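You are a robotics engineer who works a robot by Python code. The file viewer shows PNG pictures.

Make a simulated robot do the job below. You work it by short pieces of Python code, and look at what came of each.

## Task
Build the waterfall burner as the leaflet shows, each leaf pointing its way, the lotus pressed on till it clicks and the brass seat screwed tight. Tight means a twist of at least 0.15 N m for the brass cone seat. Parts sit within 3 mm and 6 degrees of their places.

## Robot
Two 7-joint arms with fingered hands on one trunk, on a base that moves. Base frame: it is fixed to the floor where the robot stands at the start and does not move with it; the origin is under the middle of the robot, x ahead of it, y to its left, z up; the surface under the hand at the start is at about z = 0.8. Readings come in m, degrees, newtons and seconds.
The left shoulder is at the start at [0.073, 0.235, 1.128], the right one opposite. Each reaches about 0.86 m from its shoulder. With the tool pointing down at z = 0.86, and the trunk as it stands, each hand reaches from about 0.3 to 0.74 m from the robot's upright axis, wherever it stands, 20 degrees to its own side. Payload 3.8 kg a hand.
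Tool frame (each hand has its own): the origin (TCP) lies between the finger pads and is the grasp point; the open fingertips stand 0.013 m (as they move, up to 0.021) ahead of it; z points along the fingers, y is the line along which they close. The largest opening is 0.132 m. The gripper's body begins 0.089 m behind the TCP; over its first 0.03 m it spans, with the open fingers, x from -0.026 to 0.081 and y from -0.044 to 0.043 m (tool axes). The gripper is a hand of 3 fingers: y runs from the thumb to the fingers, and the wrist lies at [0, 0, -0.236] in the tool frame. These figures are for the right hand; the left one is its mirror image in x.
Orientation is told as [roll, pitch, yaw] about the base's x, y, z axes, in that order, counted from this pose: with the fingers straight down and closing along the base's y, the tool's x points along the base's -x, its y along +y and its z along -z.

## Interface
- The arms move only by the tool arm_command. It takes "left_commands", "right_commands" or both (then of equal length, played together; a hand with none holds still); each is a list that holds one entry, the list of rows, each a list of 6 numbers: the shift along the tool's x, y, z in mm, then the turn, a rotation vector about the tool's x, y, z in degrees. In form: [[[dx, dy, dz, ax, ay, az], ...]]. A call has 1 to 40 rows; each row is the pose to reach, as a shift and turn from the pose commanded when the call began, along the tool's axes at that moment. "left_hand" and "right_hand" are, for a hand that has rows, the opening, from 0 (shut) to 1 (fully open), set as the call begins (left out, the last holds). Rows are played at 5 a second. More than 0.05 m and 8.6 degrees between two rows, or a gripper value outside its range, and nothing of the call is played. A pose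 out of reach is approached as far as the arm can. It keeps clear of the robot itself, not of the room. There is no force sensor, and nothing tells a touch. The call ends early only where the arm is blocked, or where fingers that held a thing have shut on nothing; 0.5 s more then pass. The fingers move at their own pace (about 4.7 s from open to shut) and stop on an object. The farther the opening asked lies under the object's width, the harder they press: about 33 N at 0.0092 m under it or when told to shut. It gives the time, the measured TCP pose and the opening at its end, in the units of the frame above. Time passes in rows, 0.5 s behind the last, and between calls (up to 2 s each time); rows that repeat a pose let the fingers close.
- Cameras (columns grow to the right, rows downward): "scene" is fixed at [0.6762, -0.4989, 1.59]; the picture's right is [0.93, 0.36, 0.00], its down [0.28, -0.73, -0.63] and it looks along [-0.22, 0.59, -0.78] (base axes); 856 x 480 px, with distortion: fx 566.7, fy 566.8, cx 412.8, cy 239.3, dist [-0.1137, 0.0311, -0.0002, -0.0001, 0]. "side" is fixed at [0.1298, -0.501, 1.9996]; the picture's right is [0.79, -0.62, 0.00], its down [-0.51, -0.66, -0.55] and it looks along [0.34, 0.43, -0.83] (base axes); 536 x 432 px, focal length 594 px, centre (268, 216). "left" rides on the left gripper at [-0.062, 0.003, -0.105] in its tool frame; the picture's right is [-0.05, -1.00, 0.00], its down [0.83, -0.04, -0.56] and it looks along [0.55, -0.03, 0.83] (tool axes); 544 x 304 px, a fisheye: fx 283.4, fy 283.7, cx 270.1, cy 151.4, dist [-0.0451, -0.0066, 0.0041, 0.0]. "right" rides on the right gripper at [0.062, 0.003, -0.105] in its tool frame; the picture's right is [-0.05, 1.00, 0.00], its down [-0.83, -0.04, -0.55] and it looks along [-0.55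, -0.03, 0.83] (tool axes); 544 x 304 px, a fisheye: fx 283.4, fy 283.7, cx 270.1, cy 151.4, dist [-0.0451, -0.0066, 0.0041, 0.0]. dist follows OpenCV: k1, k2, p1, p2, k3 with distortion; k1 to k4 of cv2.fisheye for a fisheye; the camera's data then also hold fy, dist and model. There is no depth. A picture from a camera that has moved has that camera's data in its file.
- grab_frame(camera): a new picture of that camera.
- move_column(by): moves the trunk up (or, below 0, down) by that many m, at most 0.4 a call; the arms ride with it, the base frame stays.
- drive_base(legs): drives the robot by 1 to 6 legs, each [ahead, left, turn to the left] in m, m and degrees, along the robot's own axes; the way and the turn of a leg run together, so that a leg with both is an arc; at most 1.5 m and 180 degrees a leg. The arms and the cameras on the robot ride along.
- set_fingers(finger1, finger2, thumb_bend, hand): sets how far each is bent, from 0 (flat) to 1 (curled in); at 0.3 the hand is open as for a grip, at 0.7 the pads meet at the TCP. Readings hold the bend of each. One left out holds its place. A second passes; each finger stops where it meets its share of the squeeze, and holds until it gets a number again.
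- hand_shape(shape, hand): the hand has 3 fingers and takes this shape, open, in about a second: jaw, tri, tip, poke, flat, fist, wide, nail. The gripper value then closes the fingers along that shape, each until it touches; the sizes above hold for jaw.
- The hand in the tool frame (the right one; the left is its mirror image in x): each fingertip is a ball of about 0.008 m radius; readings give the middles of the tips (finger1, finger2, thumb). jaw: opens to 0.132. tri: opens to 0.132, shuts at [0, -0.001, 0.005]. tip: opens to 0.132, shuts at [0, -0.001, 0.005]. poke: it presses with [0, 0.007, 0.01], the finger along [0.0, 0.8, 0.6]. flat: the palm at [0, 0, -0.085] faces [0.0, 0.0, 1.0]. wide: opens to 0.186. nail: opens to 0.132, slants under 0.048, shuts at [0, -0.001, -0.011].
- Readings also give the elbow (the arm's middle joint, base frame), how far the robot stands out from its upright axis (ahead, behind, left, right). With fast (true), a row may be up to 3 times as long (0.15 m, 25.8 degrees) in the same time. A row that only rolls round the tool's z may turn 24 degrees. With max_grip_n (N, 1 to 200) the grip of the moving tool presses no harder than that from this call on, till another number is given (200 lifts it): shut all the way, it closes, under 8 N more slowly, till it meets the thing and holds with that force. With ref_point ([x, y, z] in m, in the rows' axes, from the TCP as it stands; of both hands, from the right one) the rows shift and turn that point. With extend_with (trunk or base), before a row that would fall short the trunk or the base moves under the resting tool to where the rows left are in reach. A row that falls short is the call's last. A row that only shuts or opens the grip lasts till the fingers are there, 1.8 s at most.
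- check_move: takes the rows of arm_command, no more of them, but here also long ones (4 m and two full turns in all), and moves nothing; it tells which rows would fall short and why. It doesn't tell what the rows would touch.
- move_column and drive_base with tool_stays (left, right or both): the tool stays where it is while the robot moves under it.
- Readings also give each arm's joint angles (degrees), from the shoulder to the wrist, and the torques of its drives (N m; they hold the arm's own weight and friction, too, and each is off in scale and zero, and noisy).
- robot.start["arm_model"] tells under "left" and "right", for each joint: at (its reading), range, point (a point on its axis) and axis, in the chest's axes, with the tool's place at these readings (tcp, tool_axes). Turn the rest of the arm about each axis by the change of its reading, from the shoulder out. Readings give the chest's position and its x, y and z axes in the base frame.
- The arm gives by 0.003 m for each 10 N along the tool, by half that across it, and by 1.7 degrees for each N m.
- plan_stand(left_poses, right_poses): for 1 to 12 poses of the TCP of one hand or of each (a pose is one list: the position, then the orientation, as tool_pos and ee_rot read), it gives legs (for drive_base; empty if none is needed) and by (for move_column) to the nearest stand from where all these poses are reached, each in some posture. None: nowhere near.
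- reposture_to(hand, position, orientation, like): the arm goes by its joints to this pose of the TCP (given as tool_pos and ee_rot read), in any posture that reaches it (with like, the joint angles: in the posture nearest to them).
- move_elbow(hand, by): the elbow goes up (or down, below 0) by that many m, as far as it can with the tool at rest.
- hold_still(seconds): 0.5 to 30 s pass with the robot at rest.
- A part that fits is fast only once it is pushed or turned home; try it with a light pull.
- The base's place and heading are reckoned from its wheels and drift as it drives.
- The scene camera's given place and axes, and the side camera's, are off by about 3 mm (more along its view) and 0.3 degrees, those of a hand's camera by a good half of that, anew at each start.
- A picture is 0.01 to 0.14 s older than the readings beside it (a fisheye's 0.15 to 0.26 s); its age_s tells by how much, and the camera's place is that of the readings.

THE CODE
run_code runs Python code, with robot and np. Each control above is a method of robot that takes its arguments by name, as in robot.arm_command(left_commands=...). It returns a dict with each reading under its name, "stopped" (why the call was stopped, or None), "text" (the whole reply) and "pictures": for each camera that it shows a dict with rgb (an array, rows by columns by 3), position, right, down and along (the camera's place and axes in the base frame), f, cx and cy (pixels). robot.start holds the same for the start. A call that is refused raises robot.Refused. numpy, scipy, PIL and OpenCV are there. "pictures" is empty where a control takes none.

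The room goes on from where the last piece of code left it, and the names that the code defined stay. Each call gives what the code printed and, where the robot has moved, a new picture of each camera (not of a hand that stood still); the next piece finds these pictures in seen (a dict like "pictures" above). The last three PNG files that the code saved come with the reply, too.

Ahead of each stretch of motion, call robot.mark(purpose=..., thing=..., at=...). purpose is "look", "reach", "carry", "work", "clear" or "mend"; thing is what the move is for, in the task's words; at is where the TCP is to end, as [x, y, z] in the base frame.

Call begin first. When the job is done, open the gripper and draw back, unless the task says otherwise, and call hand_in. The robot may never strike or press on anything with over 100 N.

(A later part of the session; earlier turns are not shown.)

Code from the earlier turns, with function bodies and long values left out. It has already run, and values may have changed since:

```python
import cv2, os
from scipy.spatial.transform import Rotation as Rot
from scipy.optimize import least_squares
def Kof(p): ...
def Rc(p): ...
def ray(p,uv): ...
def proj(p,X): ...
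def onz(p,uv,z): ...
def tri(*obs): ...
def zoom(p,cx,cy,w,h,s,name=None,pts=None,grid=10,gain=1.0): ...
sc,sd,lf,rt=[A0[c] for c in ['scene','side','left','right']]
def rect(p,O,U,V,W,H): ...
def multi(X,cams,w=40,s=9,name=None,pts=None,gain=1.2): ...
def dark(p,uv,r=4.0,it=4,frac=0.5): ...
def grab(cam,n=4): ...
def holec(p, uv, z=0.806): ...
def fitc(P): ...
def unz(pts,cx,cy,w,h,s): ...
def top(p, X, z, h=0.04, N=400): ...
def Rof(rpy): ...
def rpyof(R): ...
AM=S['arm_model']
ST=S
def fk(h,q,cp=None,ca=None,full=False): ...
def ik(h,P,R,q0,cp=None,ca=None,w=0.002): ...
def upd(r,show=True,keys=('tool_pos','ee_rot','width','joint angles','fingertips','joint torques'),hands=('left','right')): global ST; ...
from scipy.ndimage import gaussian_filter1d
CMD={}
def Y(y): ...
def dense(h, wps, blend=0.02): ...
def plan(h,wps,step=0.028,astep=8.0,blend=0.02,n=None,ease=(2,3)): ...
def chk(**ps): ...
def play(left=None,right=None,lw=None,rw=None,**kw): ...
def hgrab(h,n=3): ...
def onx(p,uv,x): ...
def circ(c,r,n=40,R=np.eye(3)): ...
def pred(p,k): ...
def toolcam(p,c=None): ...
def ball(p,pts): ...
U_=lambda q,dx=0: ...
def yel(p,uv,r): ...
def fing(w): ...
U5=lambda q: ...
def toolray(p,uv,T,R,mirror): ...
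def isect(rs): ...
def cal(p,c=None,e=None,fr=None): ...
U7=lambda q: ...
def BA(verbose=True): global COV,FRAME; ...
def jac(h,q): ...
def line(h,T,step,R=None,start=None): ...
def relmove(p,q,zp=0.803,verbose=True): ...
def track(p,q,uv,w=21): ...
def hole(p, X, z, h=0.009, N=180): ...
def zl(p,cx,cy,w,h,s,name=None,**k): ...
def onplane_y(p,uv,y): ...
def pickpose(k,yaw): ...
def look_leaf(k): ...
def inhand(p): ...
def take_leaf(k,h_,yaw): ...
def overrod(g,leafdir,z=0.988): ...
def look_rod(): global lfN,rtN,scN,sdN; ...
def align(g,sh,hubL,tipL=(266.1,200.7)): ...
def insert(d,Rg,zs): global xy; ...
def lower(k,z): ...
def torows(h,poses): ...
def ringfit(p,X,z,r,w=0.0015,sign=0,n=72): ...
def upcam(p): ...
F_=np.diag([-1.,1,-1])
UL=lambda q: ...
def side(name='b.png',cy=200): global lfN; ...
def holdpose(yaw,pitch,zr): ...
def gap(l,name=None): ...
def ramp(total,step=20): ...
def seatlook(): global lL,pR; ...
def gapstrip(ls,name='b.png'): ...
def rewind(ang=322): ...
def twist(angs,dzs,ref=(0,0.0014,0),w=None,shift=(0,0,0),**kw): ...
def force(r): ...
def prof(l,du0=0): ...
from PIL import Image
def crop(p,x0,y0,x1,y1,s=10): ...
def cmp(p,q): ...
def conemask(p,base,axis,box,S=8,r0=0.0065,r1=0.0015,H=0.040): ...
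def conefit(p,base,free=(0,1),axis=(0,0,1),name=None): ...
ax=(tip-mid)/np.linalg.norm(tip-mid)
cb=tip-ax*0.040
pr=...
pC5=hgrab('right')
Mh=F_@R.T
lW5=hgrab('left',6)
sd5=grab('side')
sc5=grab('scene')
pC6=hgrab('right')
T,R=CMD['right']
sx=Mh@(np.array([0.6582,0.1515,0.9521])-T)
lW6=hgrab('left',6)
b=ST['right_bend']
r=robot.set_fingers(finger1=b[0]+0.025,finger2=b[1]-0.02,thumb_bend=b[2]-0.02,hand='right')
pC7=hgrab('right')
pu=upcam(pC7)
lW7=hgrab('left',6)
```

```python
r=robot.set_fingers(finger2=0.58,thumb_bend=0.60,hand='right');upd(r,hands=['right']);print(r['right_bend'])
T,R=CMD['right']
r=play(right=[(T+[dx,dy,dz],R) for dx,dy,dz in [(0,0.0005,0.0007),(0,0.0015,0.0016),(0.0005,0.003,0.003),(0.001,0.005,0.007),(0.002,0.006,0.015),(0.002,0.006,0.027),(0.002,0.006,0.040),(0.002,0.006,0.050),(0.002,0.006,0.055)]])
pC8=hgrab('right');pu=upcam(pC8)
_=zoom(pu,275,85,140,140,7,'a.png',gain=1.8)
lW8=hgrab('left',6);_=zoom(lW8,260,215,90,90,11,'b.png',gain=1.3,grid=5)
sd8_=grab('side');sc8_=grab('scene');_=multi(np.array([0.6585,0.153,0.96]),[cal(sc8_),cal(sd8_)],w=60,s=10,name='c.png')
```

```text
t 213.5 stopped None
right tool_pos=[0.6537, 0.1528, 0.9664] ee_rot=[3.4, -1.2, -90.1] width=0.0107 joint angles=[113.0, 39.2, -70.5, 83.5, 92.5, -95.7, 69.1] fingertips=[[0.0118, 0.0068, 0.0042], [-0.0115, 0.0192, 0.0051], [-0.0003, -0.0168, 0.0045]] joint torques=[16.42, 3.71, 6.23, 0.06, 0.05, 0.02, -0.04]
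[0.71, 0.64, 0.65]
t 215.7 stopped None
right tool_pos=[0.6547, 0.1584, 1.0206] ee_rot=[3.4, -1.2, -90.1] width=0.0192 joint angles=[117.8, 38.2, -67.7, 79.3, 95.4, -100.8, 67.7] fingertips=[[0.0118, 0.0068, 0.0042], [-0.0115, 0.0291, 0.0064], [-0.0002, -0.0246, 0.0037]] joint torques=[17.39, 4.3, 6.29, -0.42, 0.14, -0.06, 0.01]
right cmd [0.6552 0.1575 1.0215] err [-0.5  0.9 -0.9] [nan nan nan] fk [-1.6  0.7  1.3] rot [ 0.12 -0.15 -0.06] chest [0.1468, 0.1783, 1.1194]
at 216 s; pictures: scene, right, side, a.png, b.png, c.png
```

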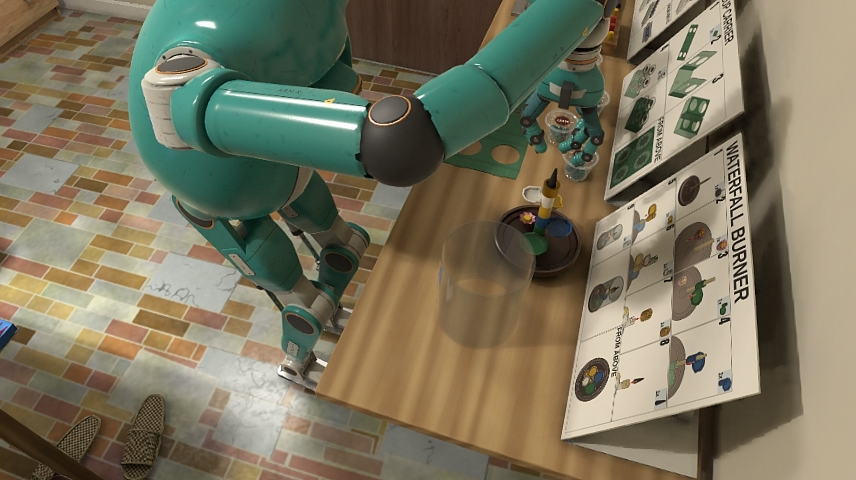

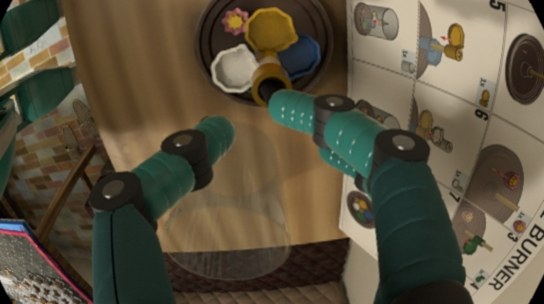

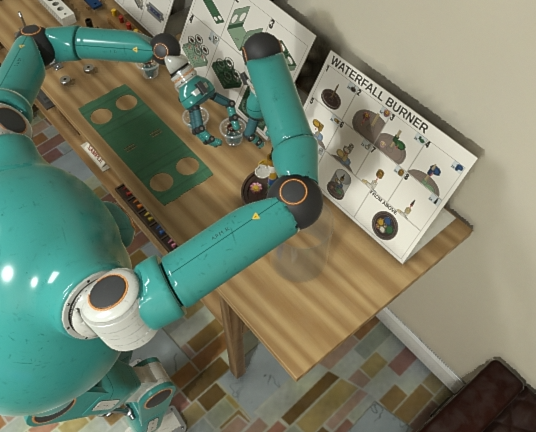

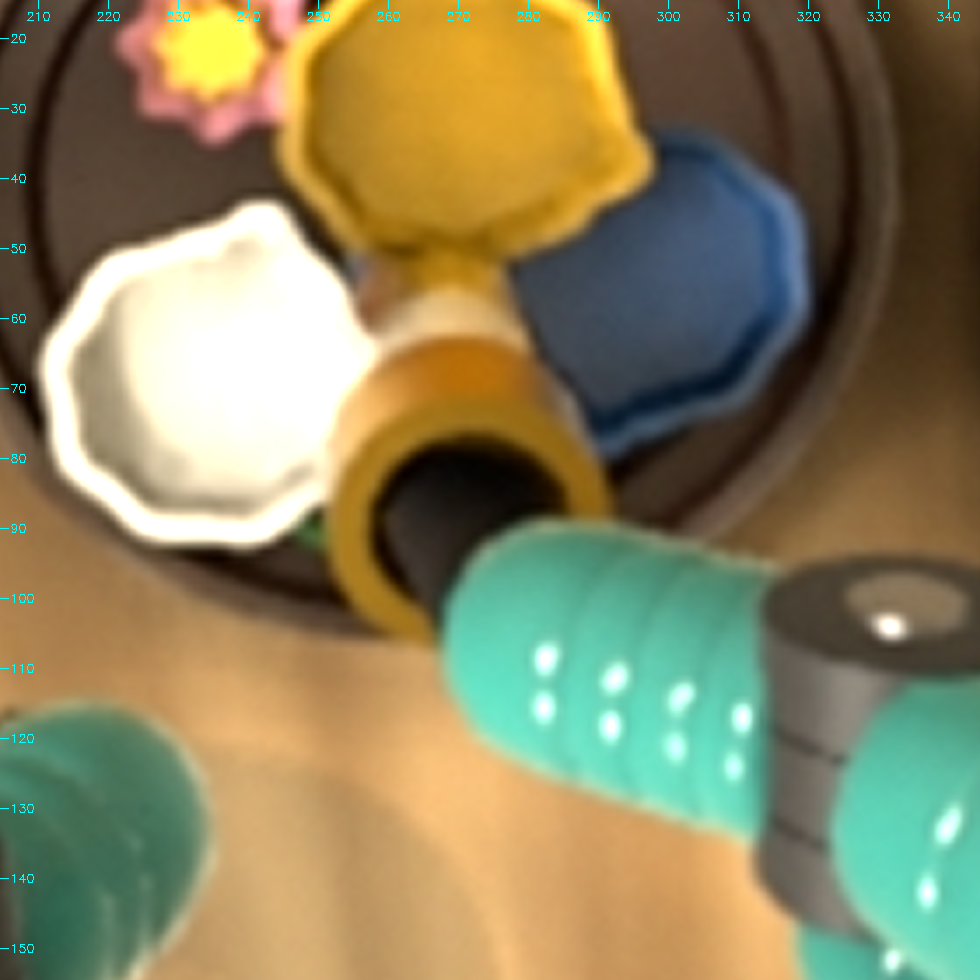

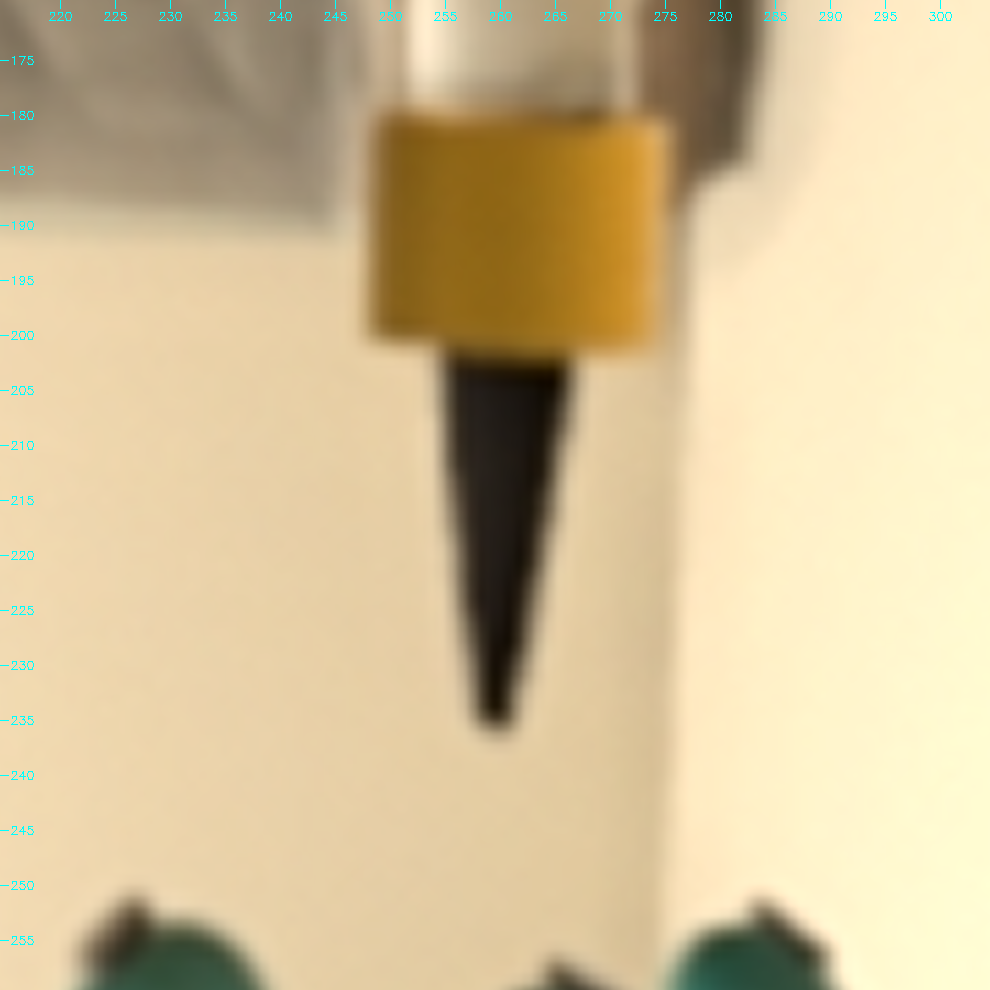

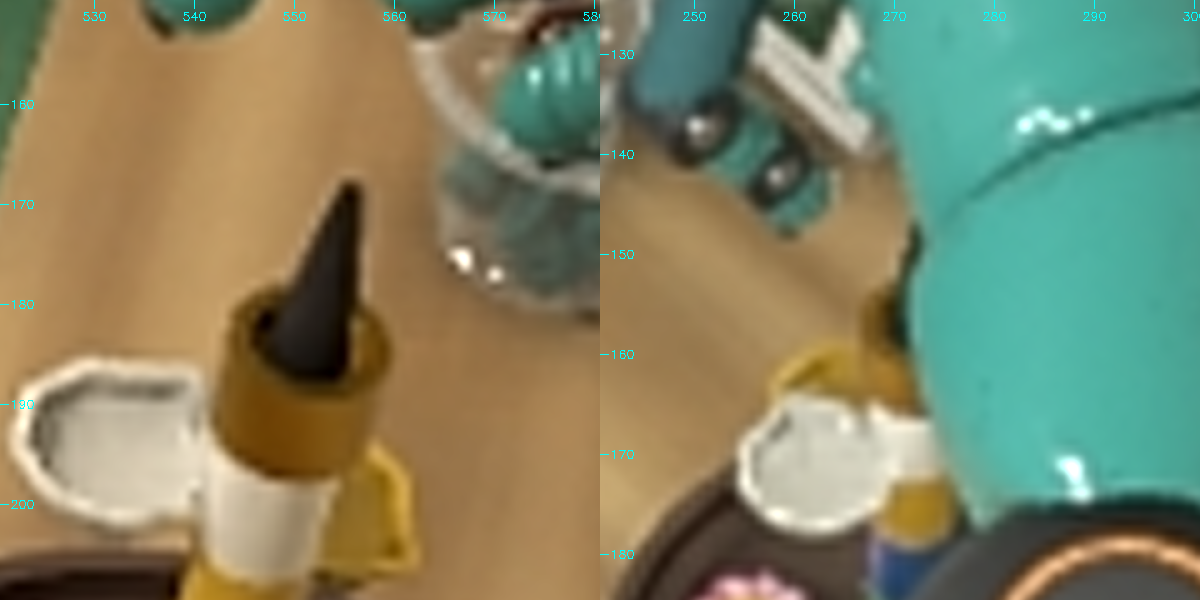

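```python
cl8=cal(lW8);cs8=cal(sc8_)
tp,e1=tri((cl8,(259.4,235.9)),(cs8,(555.7,168.3)));st,e2=tri((cl8,(260.8,200.8)),(cs8,(551.5,183.7)))
print('tip',tp,e1,'seat top',st,e2,(tp-st)*1000)
Image.fromarray(zoom(rt,272,152,544,304,3,grid=20,gain=1.3)).save('a.png')
pz=cal(pC8);GL=np.array([0.603,-0.019])
pts=np.vstack([circ([*GL,0.8005],0.0667,60),circ([*GL,0.952],0.0667,60)])
_=zoom(pz,228,200,160,170,6,'b.png',pts=proj(pz,pts),gain=1.7)
_=zoom(cs8,487,283,130,150,7,'c.png',pts=proj(cs8,pts),gain=1.4)
```

```text
tip [0.6598 0.1502 0.989 ] [array([0.8, 0.2]), array([-0.6,  0. ])] seat top [0.6596 0.152  0.9538] [array([0.7, 0.2]), array([-0.5, -0. ])] [ 0.1973 -1.8039 35.2421]
at 216 s; pictures: a.png, b.png, c.png
```

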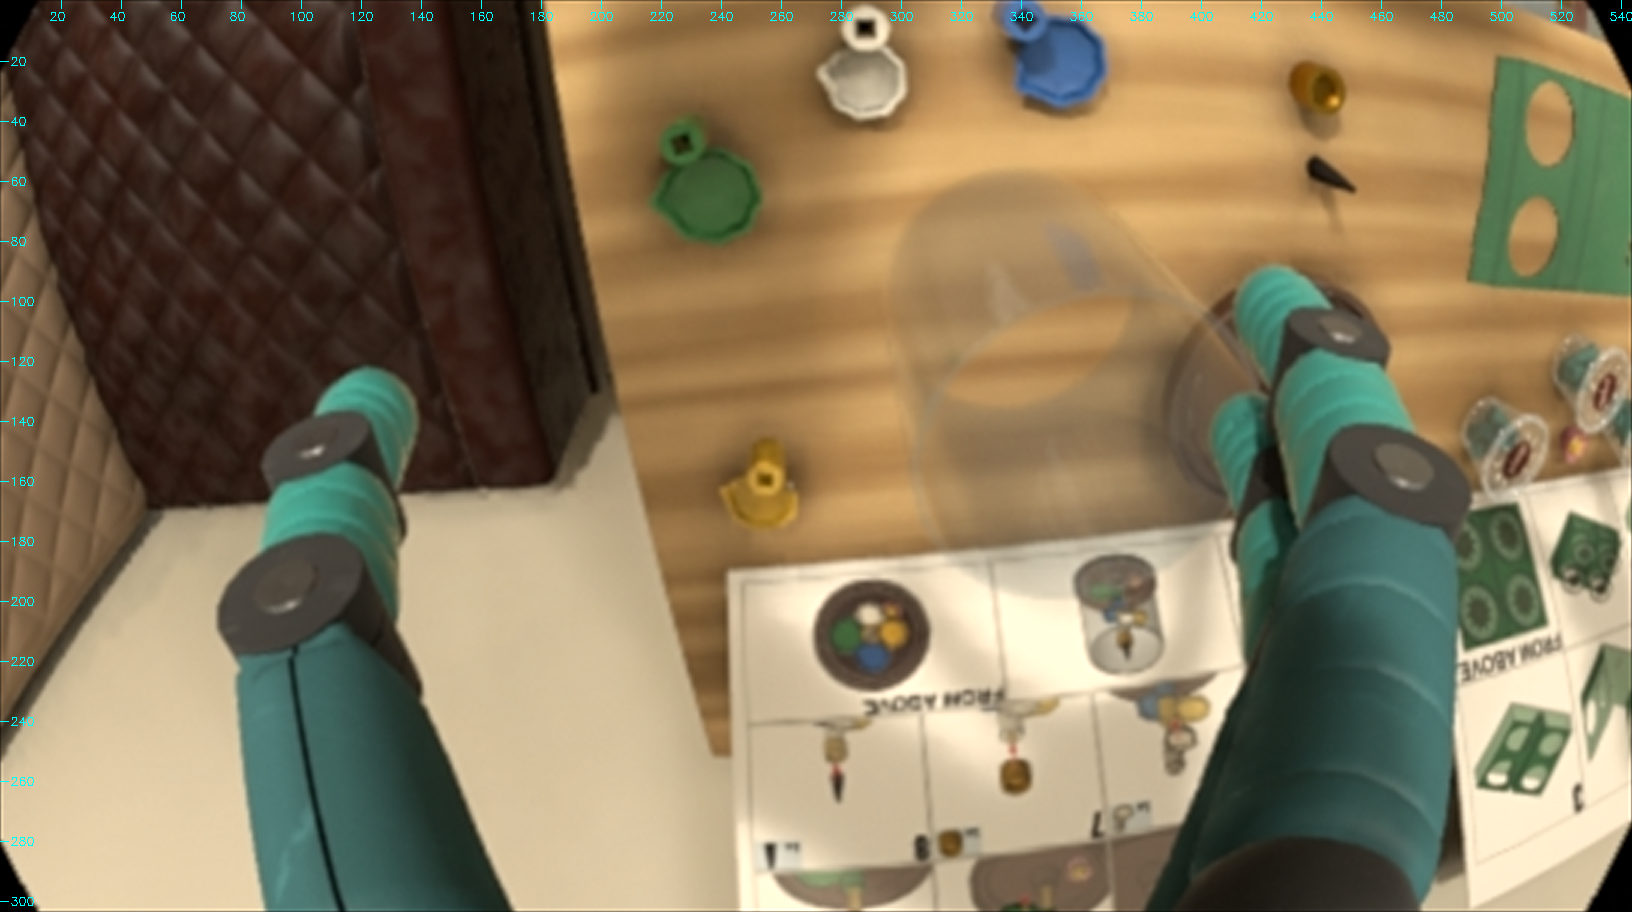

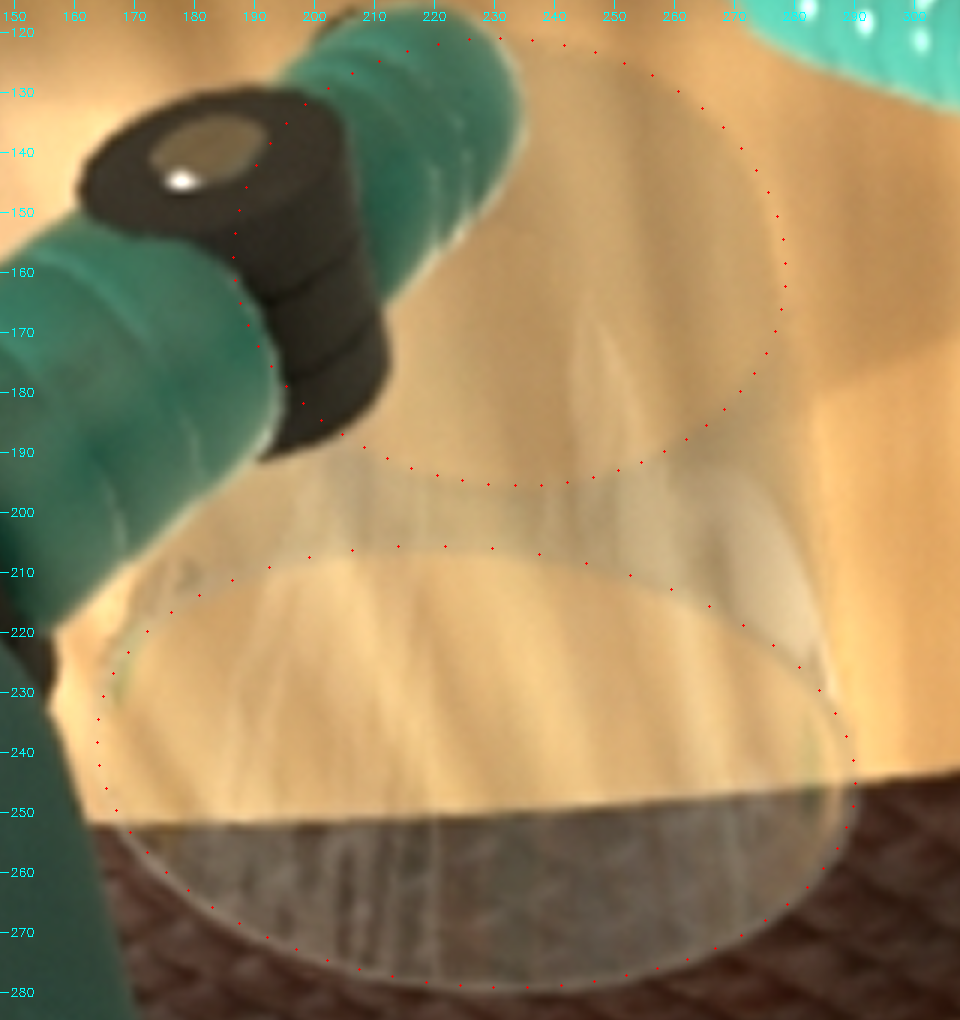

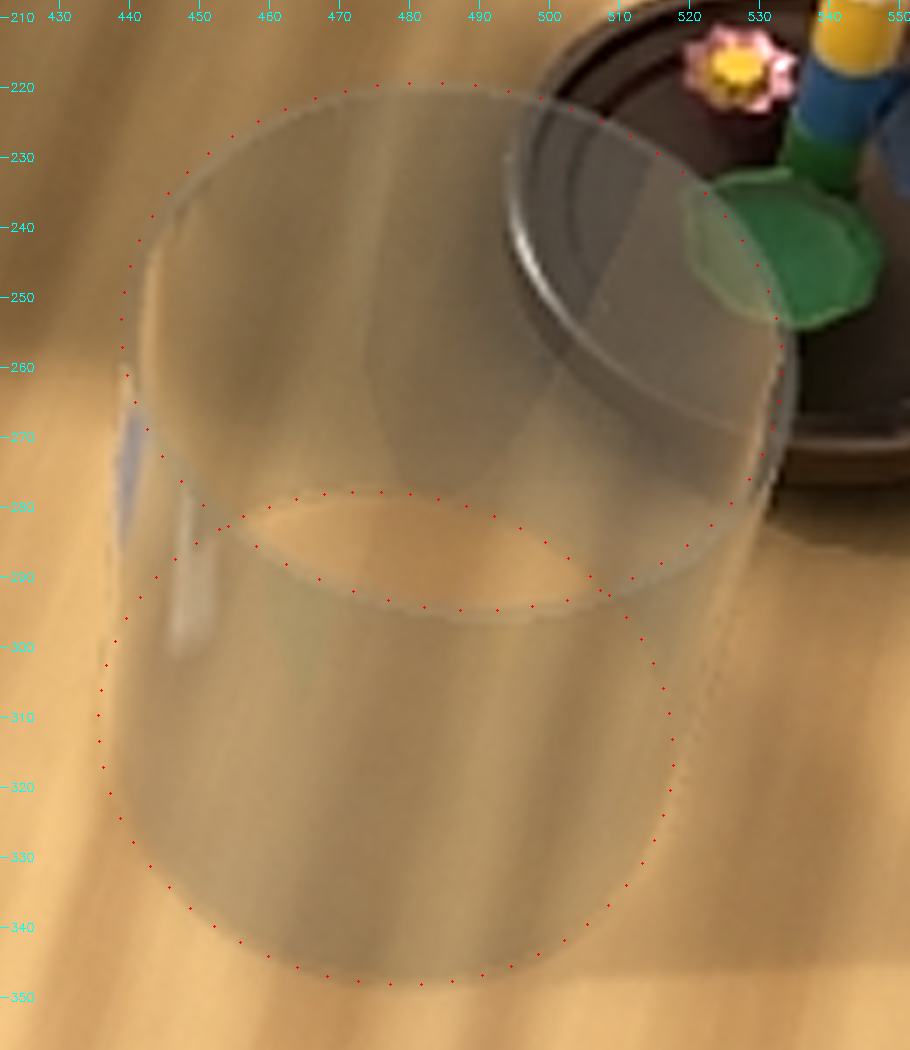

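```python
tc=toolcam(pC8)
def onx(p,uv,x):
    d=ray(p,uv);return p['position']+d*(x-p['position'][0])/d[0]
obsF={'open':dict(dip=(445.5,110.5),pip=(467.5,155),tip=(0.074,0.005)),'w24':dict(dip=(367,102),pip=(430,146),tip=(0.0212,0.005))}
obsT={'open':dict(dip=(105,148.5),pip=(95,195),tip=(-0.075,0.004)),'w24':dict(dip=(191,139),pip=(119,187),tip=(-0.0221,0.004))}
for nm,obs,xs in(('finger',obsF,(0.020,0.022,0.024)),('thumb',obsT,(0.009,0.011,0.013))):
    for x in xs:
        for k,o in obs.items():
            d=onx(tc,o['dip'],x)[1:];p_=onx(tc,o['pip'],x+0.001)[1:];t=np.array(o['tip'])
            print(nm,x,k,'dip',(d*1000).round(1),'pip',(p_*1000).round(1),'len',round(np.linalg.norm(t-d)*1000,1),round(np.linalg.norm(p_-d)*1000,1))
X=np.array(robot.start['right_tool_pos']);print(X,robot.start['right_ee_rot'],robot.start['left_tool_pos'])
o=[]
for p_,X in((sc,np.array(robot.start['right_tool_pos'])),(sd,np.array(robot.start['right_tool_pos'])),(sd,np.array(robot.start['left_tool_pos']))):
    q=proj(p_,X+[0,0,0.05]);o.append(zoom(p_,q[0],q[1],140,140,4))
Image.fromarray(np.hstack(o)).save('a.png')
```

```text
finger 0.02 open dip [ 69.6 -17.1] pip [ 58.8 -48.8] len 22.6 33.4
finger 0.02 w24 dip [ 36.6 -10.2] pip [ 47.1 -43.1] len 21.6 34.6
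finger 0.022 open dip [ 66.5 -21.2] pip [ 56.1 -51.5] len 27.3 31.9
finger 0.022 w24 dip [ 35.  -14.6] pip [ 44.9 -46. ] len 23.9 33.0
finger 0.024 open dip [ 63.3 -25.3] pip [ 53.4 -54.1] len 32.1 30.5
finger 0.024 w24 dip [ 33.4 -19. ] pip [ 42.8 -49. ] len 26.9 31.4
thumb 0.009 open dip [-71.6 -16.6] pip [-58.8 -47.2] len 20.9 33.1
thumb 0.009 w24 dip [-31.5 -13.4] pip [-50.4 -42.9] len 19.7 35.1
thumb 0.011 open dip [-68.8 -19.9] pip [-56.5 -49.4] len 24.7 32.0
thumb 0.011 w24 dip [-30.2 -16.8] pip [-48.4 -45.3] len 22.3 33.8
thumb 0.013 open dip [-66.1 -23.2] pip [-54.2 -51.6] len 28.6 30.8
thumb 0.013 w24 dip [-29.  -20.2] pip [-46.4 -47.6] len 25.1 32.5
[ 0.4937 -0.1126  1.0877] [0.0, 0.0, 0.0] [0.5076, 0.2955, 1.0369]
at 216 s; pictures: a.png
```

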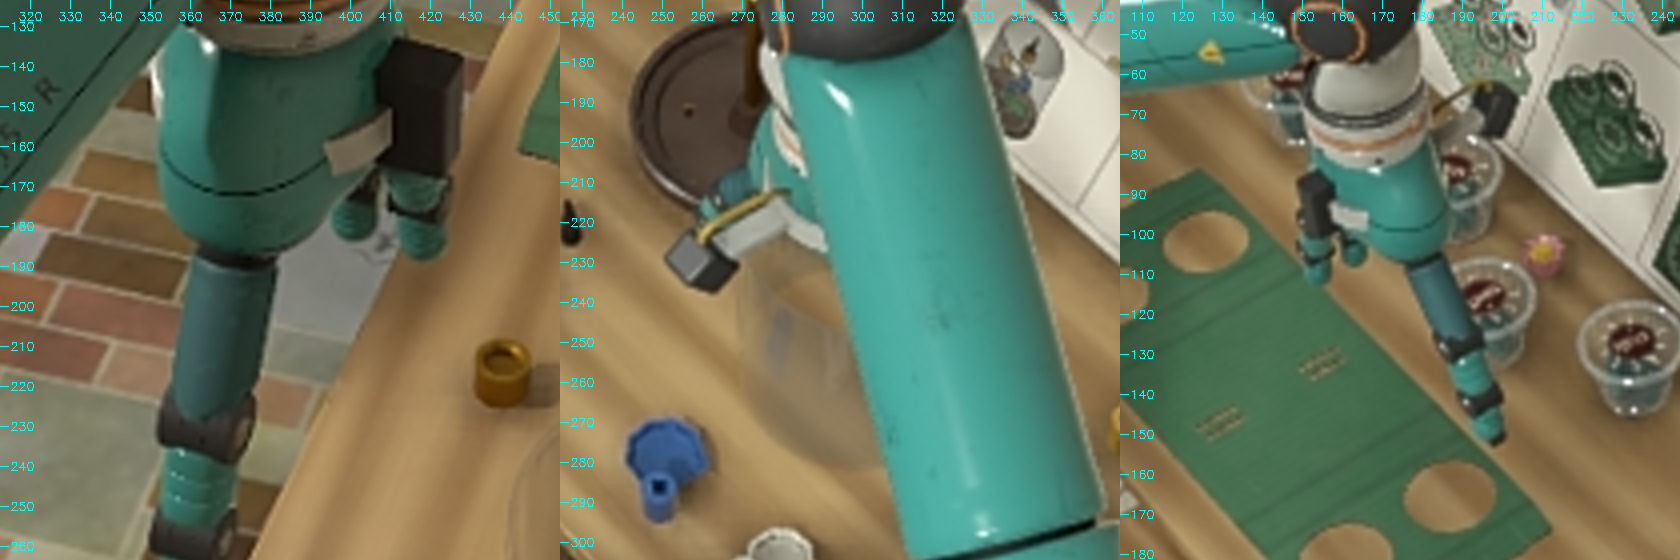

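```python
GLc=np.array([0.6032,-0.0195]);BUR=np.array([0.6582,0.1515])
def RG(yaw,tilt): return Rot.from_euler('z',yaw,degrees=True).as_matrix()@Rot.from_euler('y',tilt,degrees=True).as_matrix()@Y(0)
for yaw,tilt in((-90,0),(-105,8),(-110,15)):
    R_=RG(yaw,tilt);print(yaw,tilt,R_[:,2])
    w=[([0.63,0.06,1.03],R_),([*GLc,1.0],R_),([*GLc,0.945],R_),([*GLc,1.05],R_),([*GLc,1.152],R_),([*BUR,1.152],R_),([*BUR,1.05],R_),([*BUR,0.96],R_)]
    w=[(np.array(p),r_) for p,r_ in w]
    _=chk(right=w)
    q=np.array(ST['right_joint angles'])
    for p,r_ in w:
        q,e=ik('right',p,r_,q);print('  ',p,q.round(),round(e,2))
print(AM['right']['range'])
```

```text
-90 0 [ 0.  0. -1.]
{'right': 8} every row is in reach
right fingertips at the last pose, as now bent (base frame): [[0.666, 0.164, 0.957], [0.688, 0.14, 0.955], [0.634, 0.152, 0.957]]
   [0.63 0.06 1.03] [ 113.   55.  -64.   92.  101. -103.   65.] 0.0
   [ 0.6032 -0.0195  1.    ] [ 104.   69.  -61.  105.  101. -100.   61.] 0.0
   [ 0.6032 -0.0195  0.945 ] [ 99.  68. -64. 107.  96. -95.  62.] 0.0
   [ 0.6032 -0.0195  1.05  ] [ 110.   68.  -59.  101.  105. -106.   61.] 0.0
   [ 0.6032 -0.0195  1.152 ] [ 123.   66.  -61.   89.  111. -115.   58.] 0.0
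   [0.6582 0.1515 1.152 ] [ 132.   36.  -67.   59.  105. -112.   57.] 0.0
   [0.6582 0.1515 1.05  ] [ 121.   39.  -69.   74.  101. -102.   63.] 0.0
   [0.6582 0.1515 0.96  ] [113.  39. -73.  80.  96. -94.  66.] 0.0
-105 8 [ 0.036   0.1344 -0.9903]
{'right': 8} every row is in reach
right fingertips at the last pose, as now bent (base frame): [[0.669, 0.162, 0.958], [0.684, 0.134, 0.953], [0.635, 0.159, 0.957]]
   [0.63 0.06 1.03] [108.  59. -58.  96. 101. -98.  79.] 0.0
   [ 0.6032 -0.0195  1.    ] [ 99.  73. -55. 107. 102. -95.  74.] 0.0
   [ 0.6032 -0.0195  0.945 ] [ 93.  72. -58. 110.  97. -89.  74.] 0.0
   [ 0.6032 -0.0195  1.05  ] [ 104.   72.  -53.  103.  106. -100.   74.] 0.0
   [ 0.6032 -0.0195  1.152 ] [ 116.   69.  -52.   91.  111. -112.   73.] 0.0
   [0.6582 0.1515 1.152 ] [ 128.   41.  -63.   67.  106. -106.   75.] 0.0
   [0.6582 0.1515 1.05  ] [118.  44. -66.  80. 102. -96.  80.] 0.0
   [0.6582 0.1515 0.96  ] [110.  44. -69.  86.  96. -88.  81.] 0.0
-110 15 [ 0.0885  0.2432 -0.9659]
{'right': 8} every row is in reach
right fingertips at the last pose, as now bent (base frame): [[0.67, 0.162, 0.96], [0.683, 0.133, 0.952], [0.636, 0.162, 0.957]]
   [0.63 0.06 1.03] [102.  62. -51. 101. 100. -94.  84.] 0.0
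   [ 0.6032 -0.0195  1.    ] [ 91.  76. -47. 110. 102. -90.  78.] 0.0
   [ 0.6032 -0.0195  0.945 ] [ 85.  75. -50. 112.  97. -84.  77.] 0.0
   [ 0.6032 -0.0195  1.05  ] [ 97.  75. -46. 106. 106. -96.  78.] 0.0
   [ 0.6032 -0.0195  1.152 ] [ 109.   70.  -41.   95.  110. -110.   79.] 0.0
   [0.6582 0.1515 1.152 ] [ 124.   46.  -59.   74.  105. -101.   83.] 0.0
   [0.6582 0.1515 1.05  ] [114.  48. -61.  87. 100. -91.  86.] 0.0
   [0.6582 0.1515 0.96  ] [105.  48. -65.  92.  93. -83.  87.] 0.0
[[-66.0, 170.0], [-23.0, 147.0], [-147.0, 147.0], [2.0, 144.0], [-164.0, 164.0], [-115.0, 115.0], [-172.0, 172.0]]
at 216 s; pictures: scene, side
```

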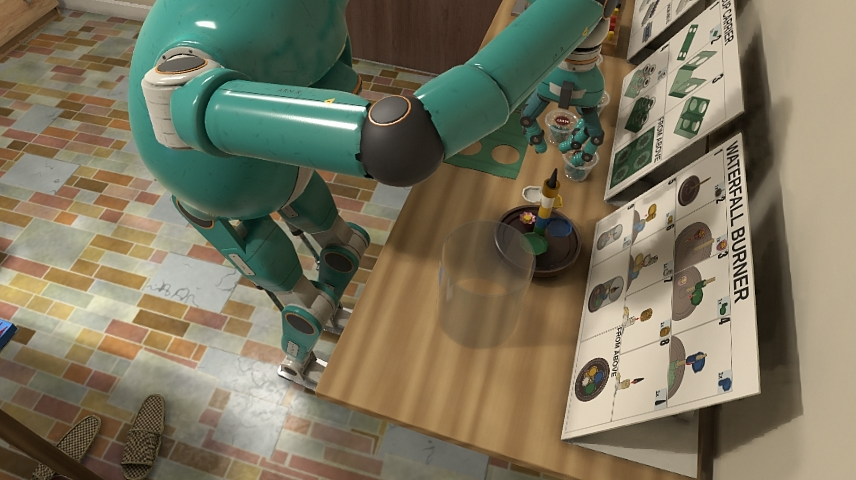

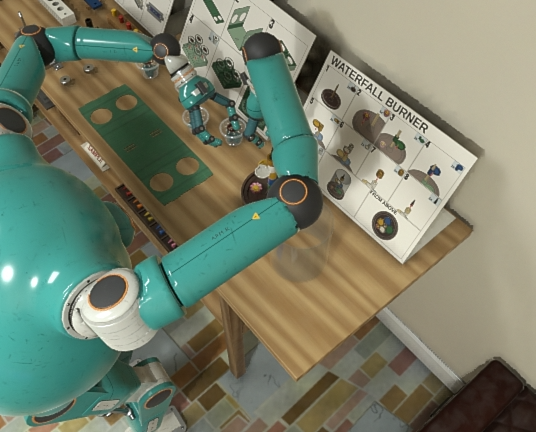

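```python
robot.mark(purpose='reach',thing='glass tube',at=[float(GLc[0]),float(GLc[1]),0.945])
RGl=Y(-90)
pr=plan('right',[([0.63,0.07,1.022],RGl),([*GLc,1.012],RGl),([*GLc,0.985],RGl)],step=0.024,blend=0.025);pr.append(pr[-1])
_=chk(right=pr)
r=robot.hand_shape(shape='wide',hand='right');upd(r,hands=['right'])
r=play(right=pr,rw=1.0,max_grip_n=18);print(r['right_bend'],r['right_shape'])
pG=hgrab('right',6);pz=cal(pG)
pts=np.vstack([circ([*GLc,0.7995],0.0667,60),circ([*GLc,0.9505],0.0667,60)])
_=zoom(pz,272,152,544,304,3,'a.png',pts=proj(pz,pts),gain=1.5,grid=20)
```

```text
{'right': 13} every row is in reach
right fingertips at the last pose, as now bent (base frame): [[0.611, -0.007, 0.982], [0.633, -0.031, 0.98], [0.579, -0.019, 0.982]]
t 216.6 stopped None
right tool_pos=[0.6548, 0.1586, 1.0206] ee_rot=[3.4, -1.2, -90.1] width=0.1472 joint angles=[117.8, 38.2, -67.7, 79.3, 95.4, -100.8, 67.7] fingertips=[[0.0123, 0.0963, -0.008], [-0.0122, 0.0989, -0.0099], [0.0005, -0.0965, -0.0096]] joint torques=[17.45, 4.0, 6.04, -0.68, 0.12, 0.13, 0.01]
t 219.4 stopped None
right tool_pos=[0.6032, -0.0194, 0.9845] ee_rot=[-0.1, -0.3, -89.8] width=0.1852 joint angles=[104.6, 68.8, -64.2, 105.4, 100.2, -97.6, 61.6] fingertips=[[0.0127, 0.1006, -0.0117], [-0.0119, 0.1018, -0.012], [0.0001, -0.1024, -0.016]] joint torques=[14.23, 3.14, 5.86, -0.85, 0.06, -0.01, -0.03]
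right cmd [ 0.6032 -0.0195  0.985 ] err [ 0.   0.1 -0.5] [nan nan nan] fk [-1.1  0.4  0.3] rot [-0.3  0.1  0.2] chest [0.1469, 0.1788, 1.1213]
[0.03, 0.02, 0.0] wide
at 219 s; pictures: scene, right, side, a.png
```

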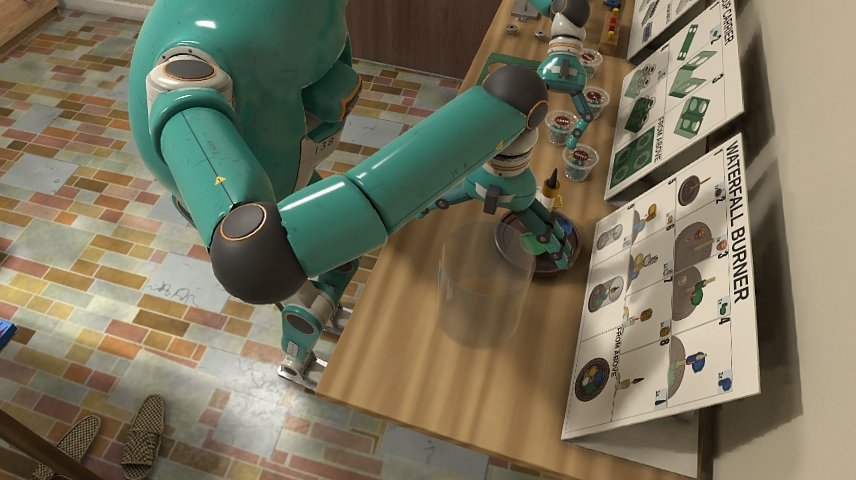

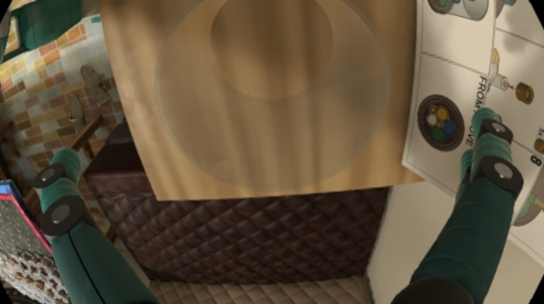

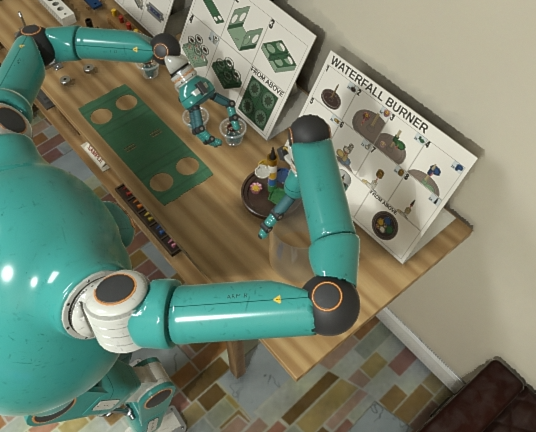

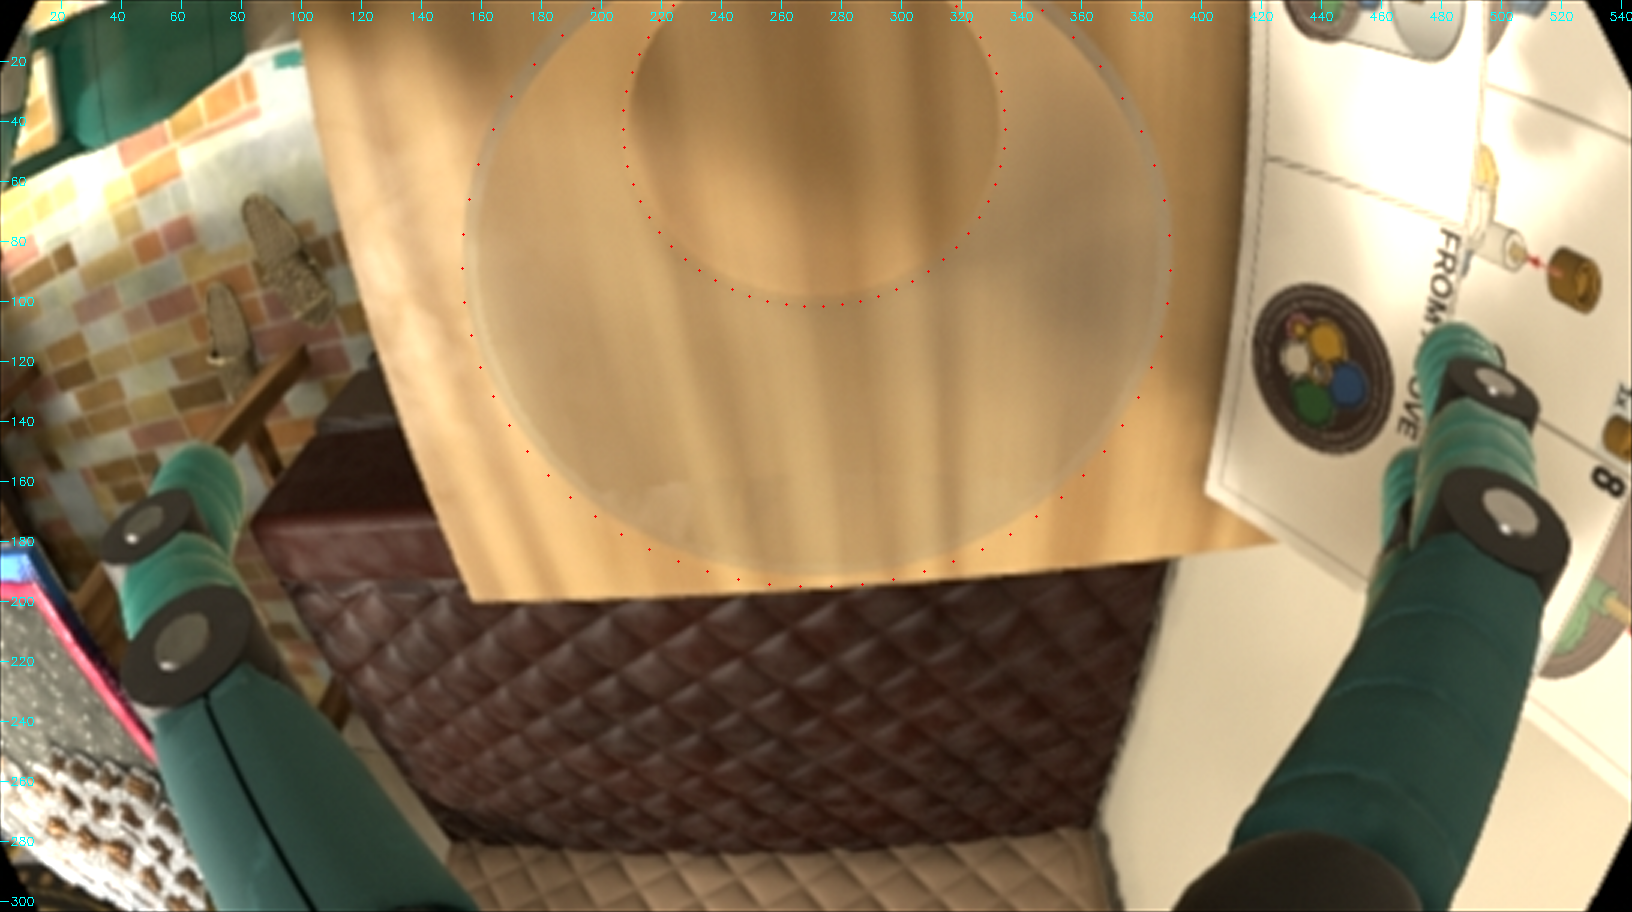

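```python
def radprof(p,c,z,t0,t1,rr,n=25):
    t=np.radians(np.linspace(t0,t1,n));Q=np.stack([c[0]+np.outer(np.cos(t),rr),c[1]+np.outer(np.sin(t),rr),np.full((n,len(rr)),z)],-1)
    q=proj(p,Q.reshape(-1,3)).astype(np.float32).reshape(n,len(rr),2);v=cv2.remap(p['rgb'].astype(np.float32),q[...,0],q[...,1],cv2.INTER_CUBIC).mean(0)
    return v,q[n//2]
pu=upcam(pG);zb=0.8005-0.985;rr=np.arange(0.058,0.072,0.0001)
def edges(p,c,z,sign,secs):
    o=[]
    for t in secs:
        v,q=radprof(p,c,z,t-7,t+7,rr);s=gaussian_filter1d(v[:,2]/v[:,0],4,order=1)*sign;o.append(q[s.argmax()])
    return np.array(o)
secs=np.arange(-105,106,15)
eb=edges(pu,[-0.001,0],zb,1,secs);et=edges(pu,[-0.001,0],zb+0.15,-1,secs)
def cfit(P):
    o=least_squares(lambda x:(np.linalg.norm(P[:,:2]-x[:2],axis=1)-x[2])*1000,[*P[:,:2].mean(0),0.065],x_scale=.001,loss='soft_l1',f_scale=0.2);return (o.x*1000).round(2),np.abs(o.fun).mean().round(2)
print('bottom inner',cfit(onz(pu,eb,zb)))
for H in(0.147,0.15,0.153): print(H,'top outer',cfit(onz(pu,et,zb+H)))
```

```text
bottom inner (array([-2.17, -0.92, 64.68]), np.float64(0.41))
0.147 top outer (array([-2.68,  0.38, 67.43]), np.float64(0.97))
0.15 top outer (array([-3.94,  0.42, 66.01]), np.float64(0.95))
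0.153 top outer (array([-5.21,  0.45, 64.59]), np.float64(0.93))
at 219 s; pictures: none, as the robot has not moved
```

```python
TG=np.array([0.6032,-0.0180,0.9455])
pr=plan('right',[(TG,RGl)],step=0.011,ease=(1,2));pr.append(pr[-1])
r=play(right=pr,rw=0.150/0.186);print(r['right_bend'])
pG2=hgrab('right',6);pu=upcam(pG2);zb=0.8005-0.946
pts=np.vstack([circ([0,0,zb],0.064,60),circ([0,0,zb+0.15],0.0665,60)])
_=zoom(pu,272,152,544,304,3,'a.png',pts=proj(pu,pts),gain=1.5,grid=20)
scG2=cal(grab('scene'));sdG2=cal(grab('side'));_=multi(TG-[0,0,0.02],[scG2,sdG2],w=170,s=5,name='b.png')
```

```text
t 221.0 stopped None
right tool_pos=[0.605, -0.0179, 0.945] ee_rot=[-0.1, -0.3, -89.8] width=0.1471 joint angles=[100.5, 68.0, -65.5, 106.7, 96.4, -93.9, 61.9] fingertips=[[0.0112, 0.0821, 0.0015], [-0.012, 0.0832, 0.0009], [0.0003, -0.0825, 0.0]] joint torques=[14.13, 4.29, 5.87, -0.14, 0.14, -0.01, 0.03]
right cmd [ 0.6032 -0.018   0.9455] err [ 1.8  0.1 -0.5] [nan nan nan] fk [0.3 0.2 0.2] rot [-0.3  0.1  0.2] chest [0.1468, 0.1787, 1.1213]
[0.23, 0.22, 0.22]
at 221 s; pictures: scene, right, side, a.png, b.png
```

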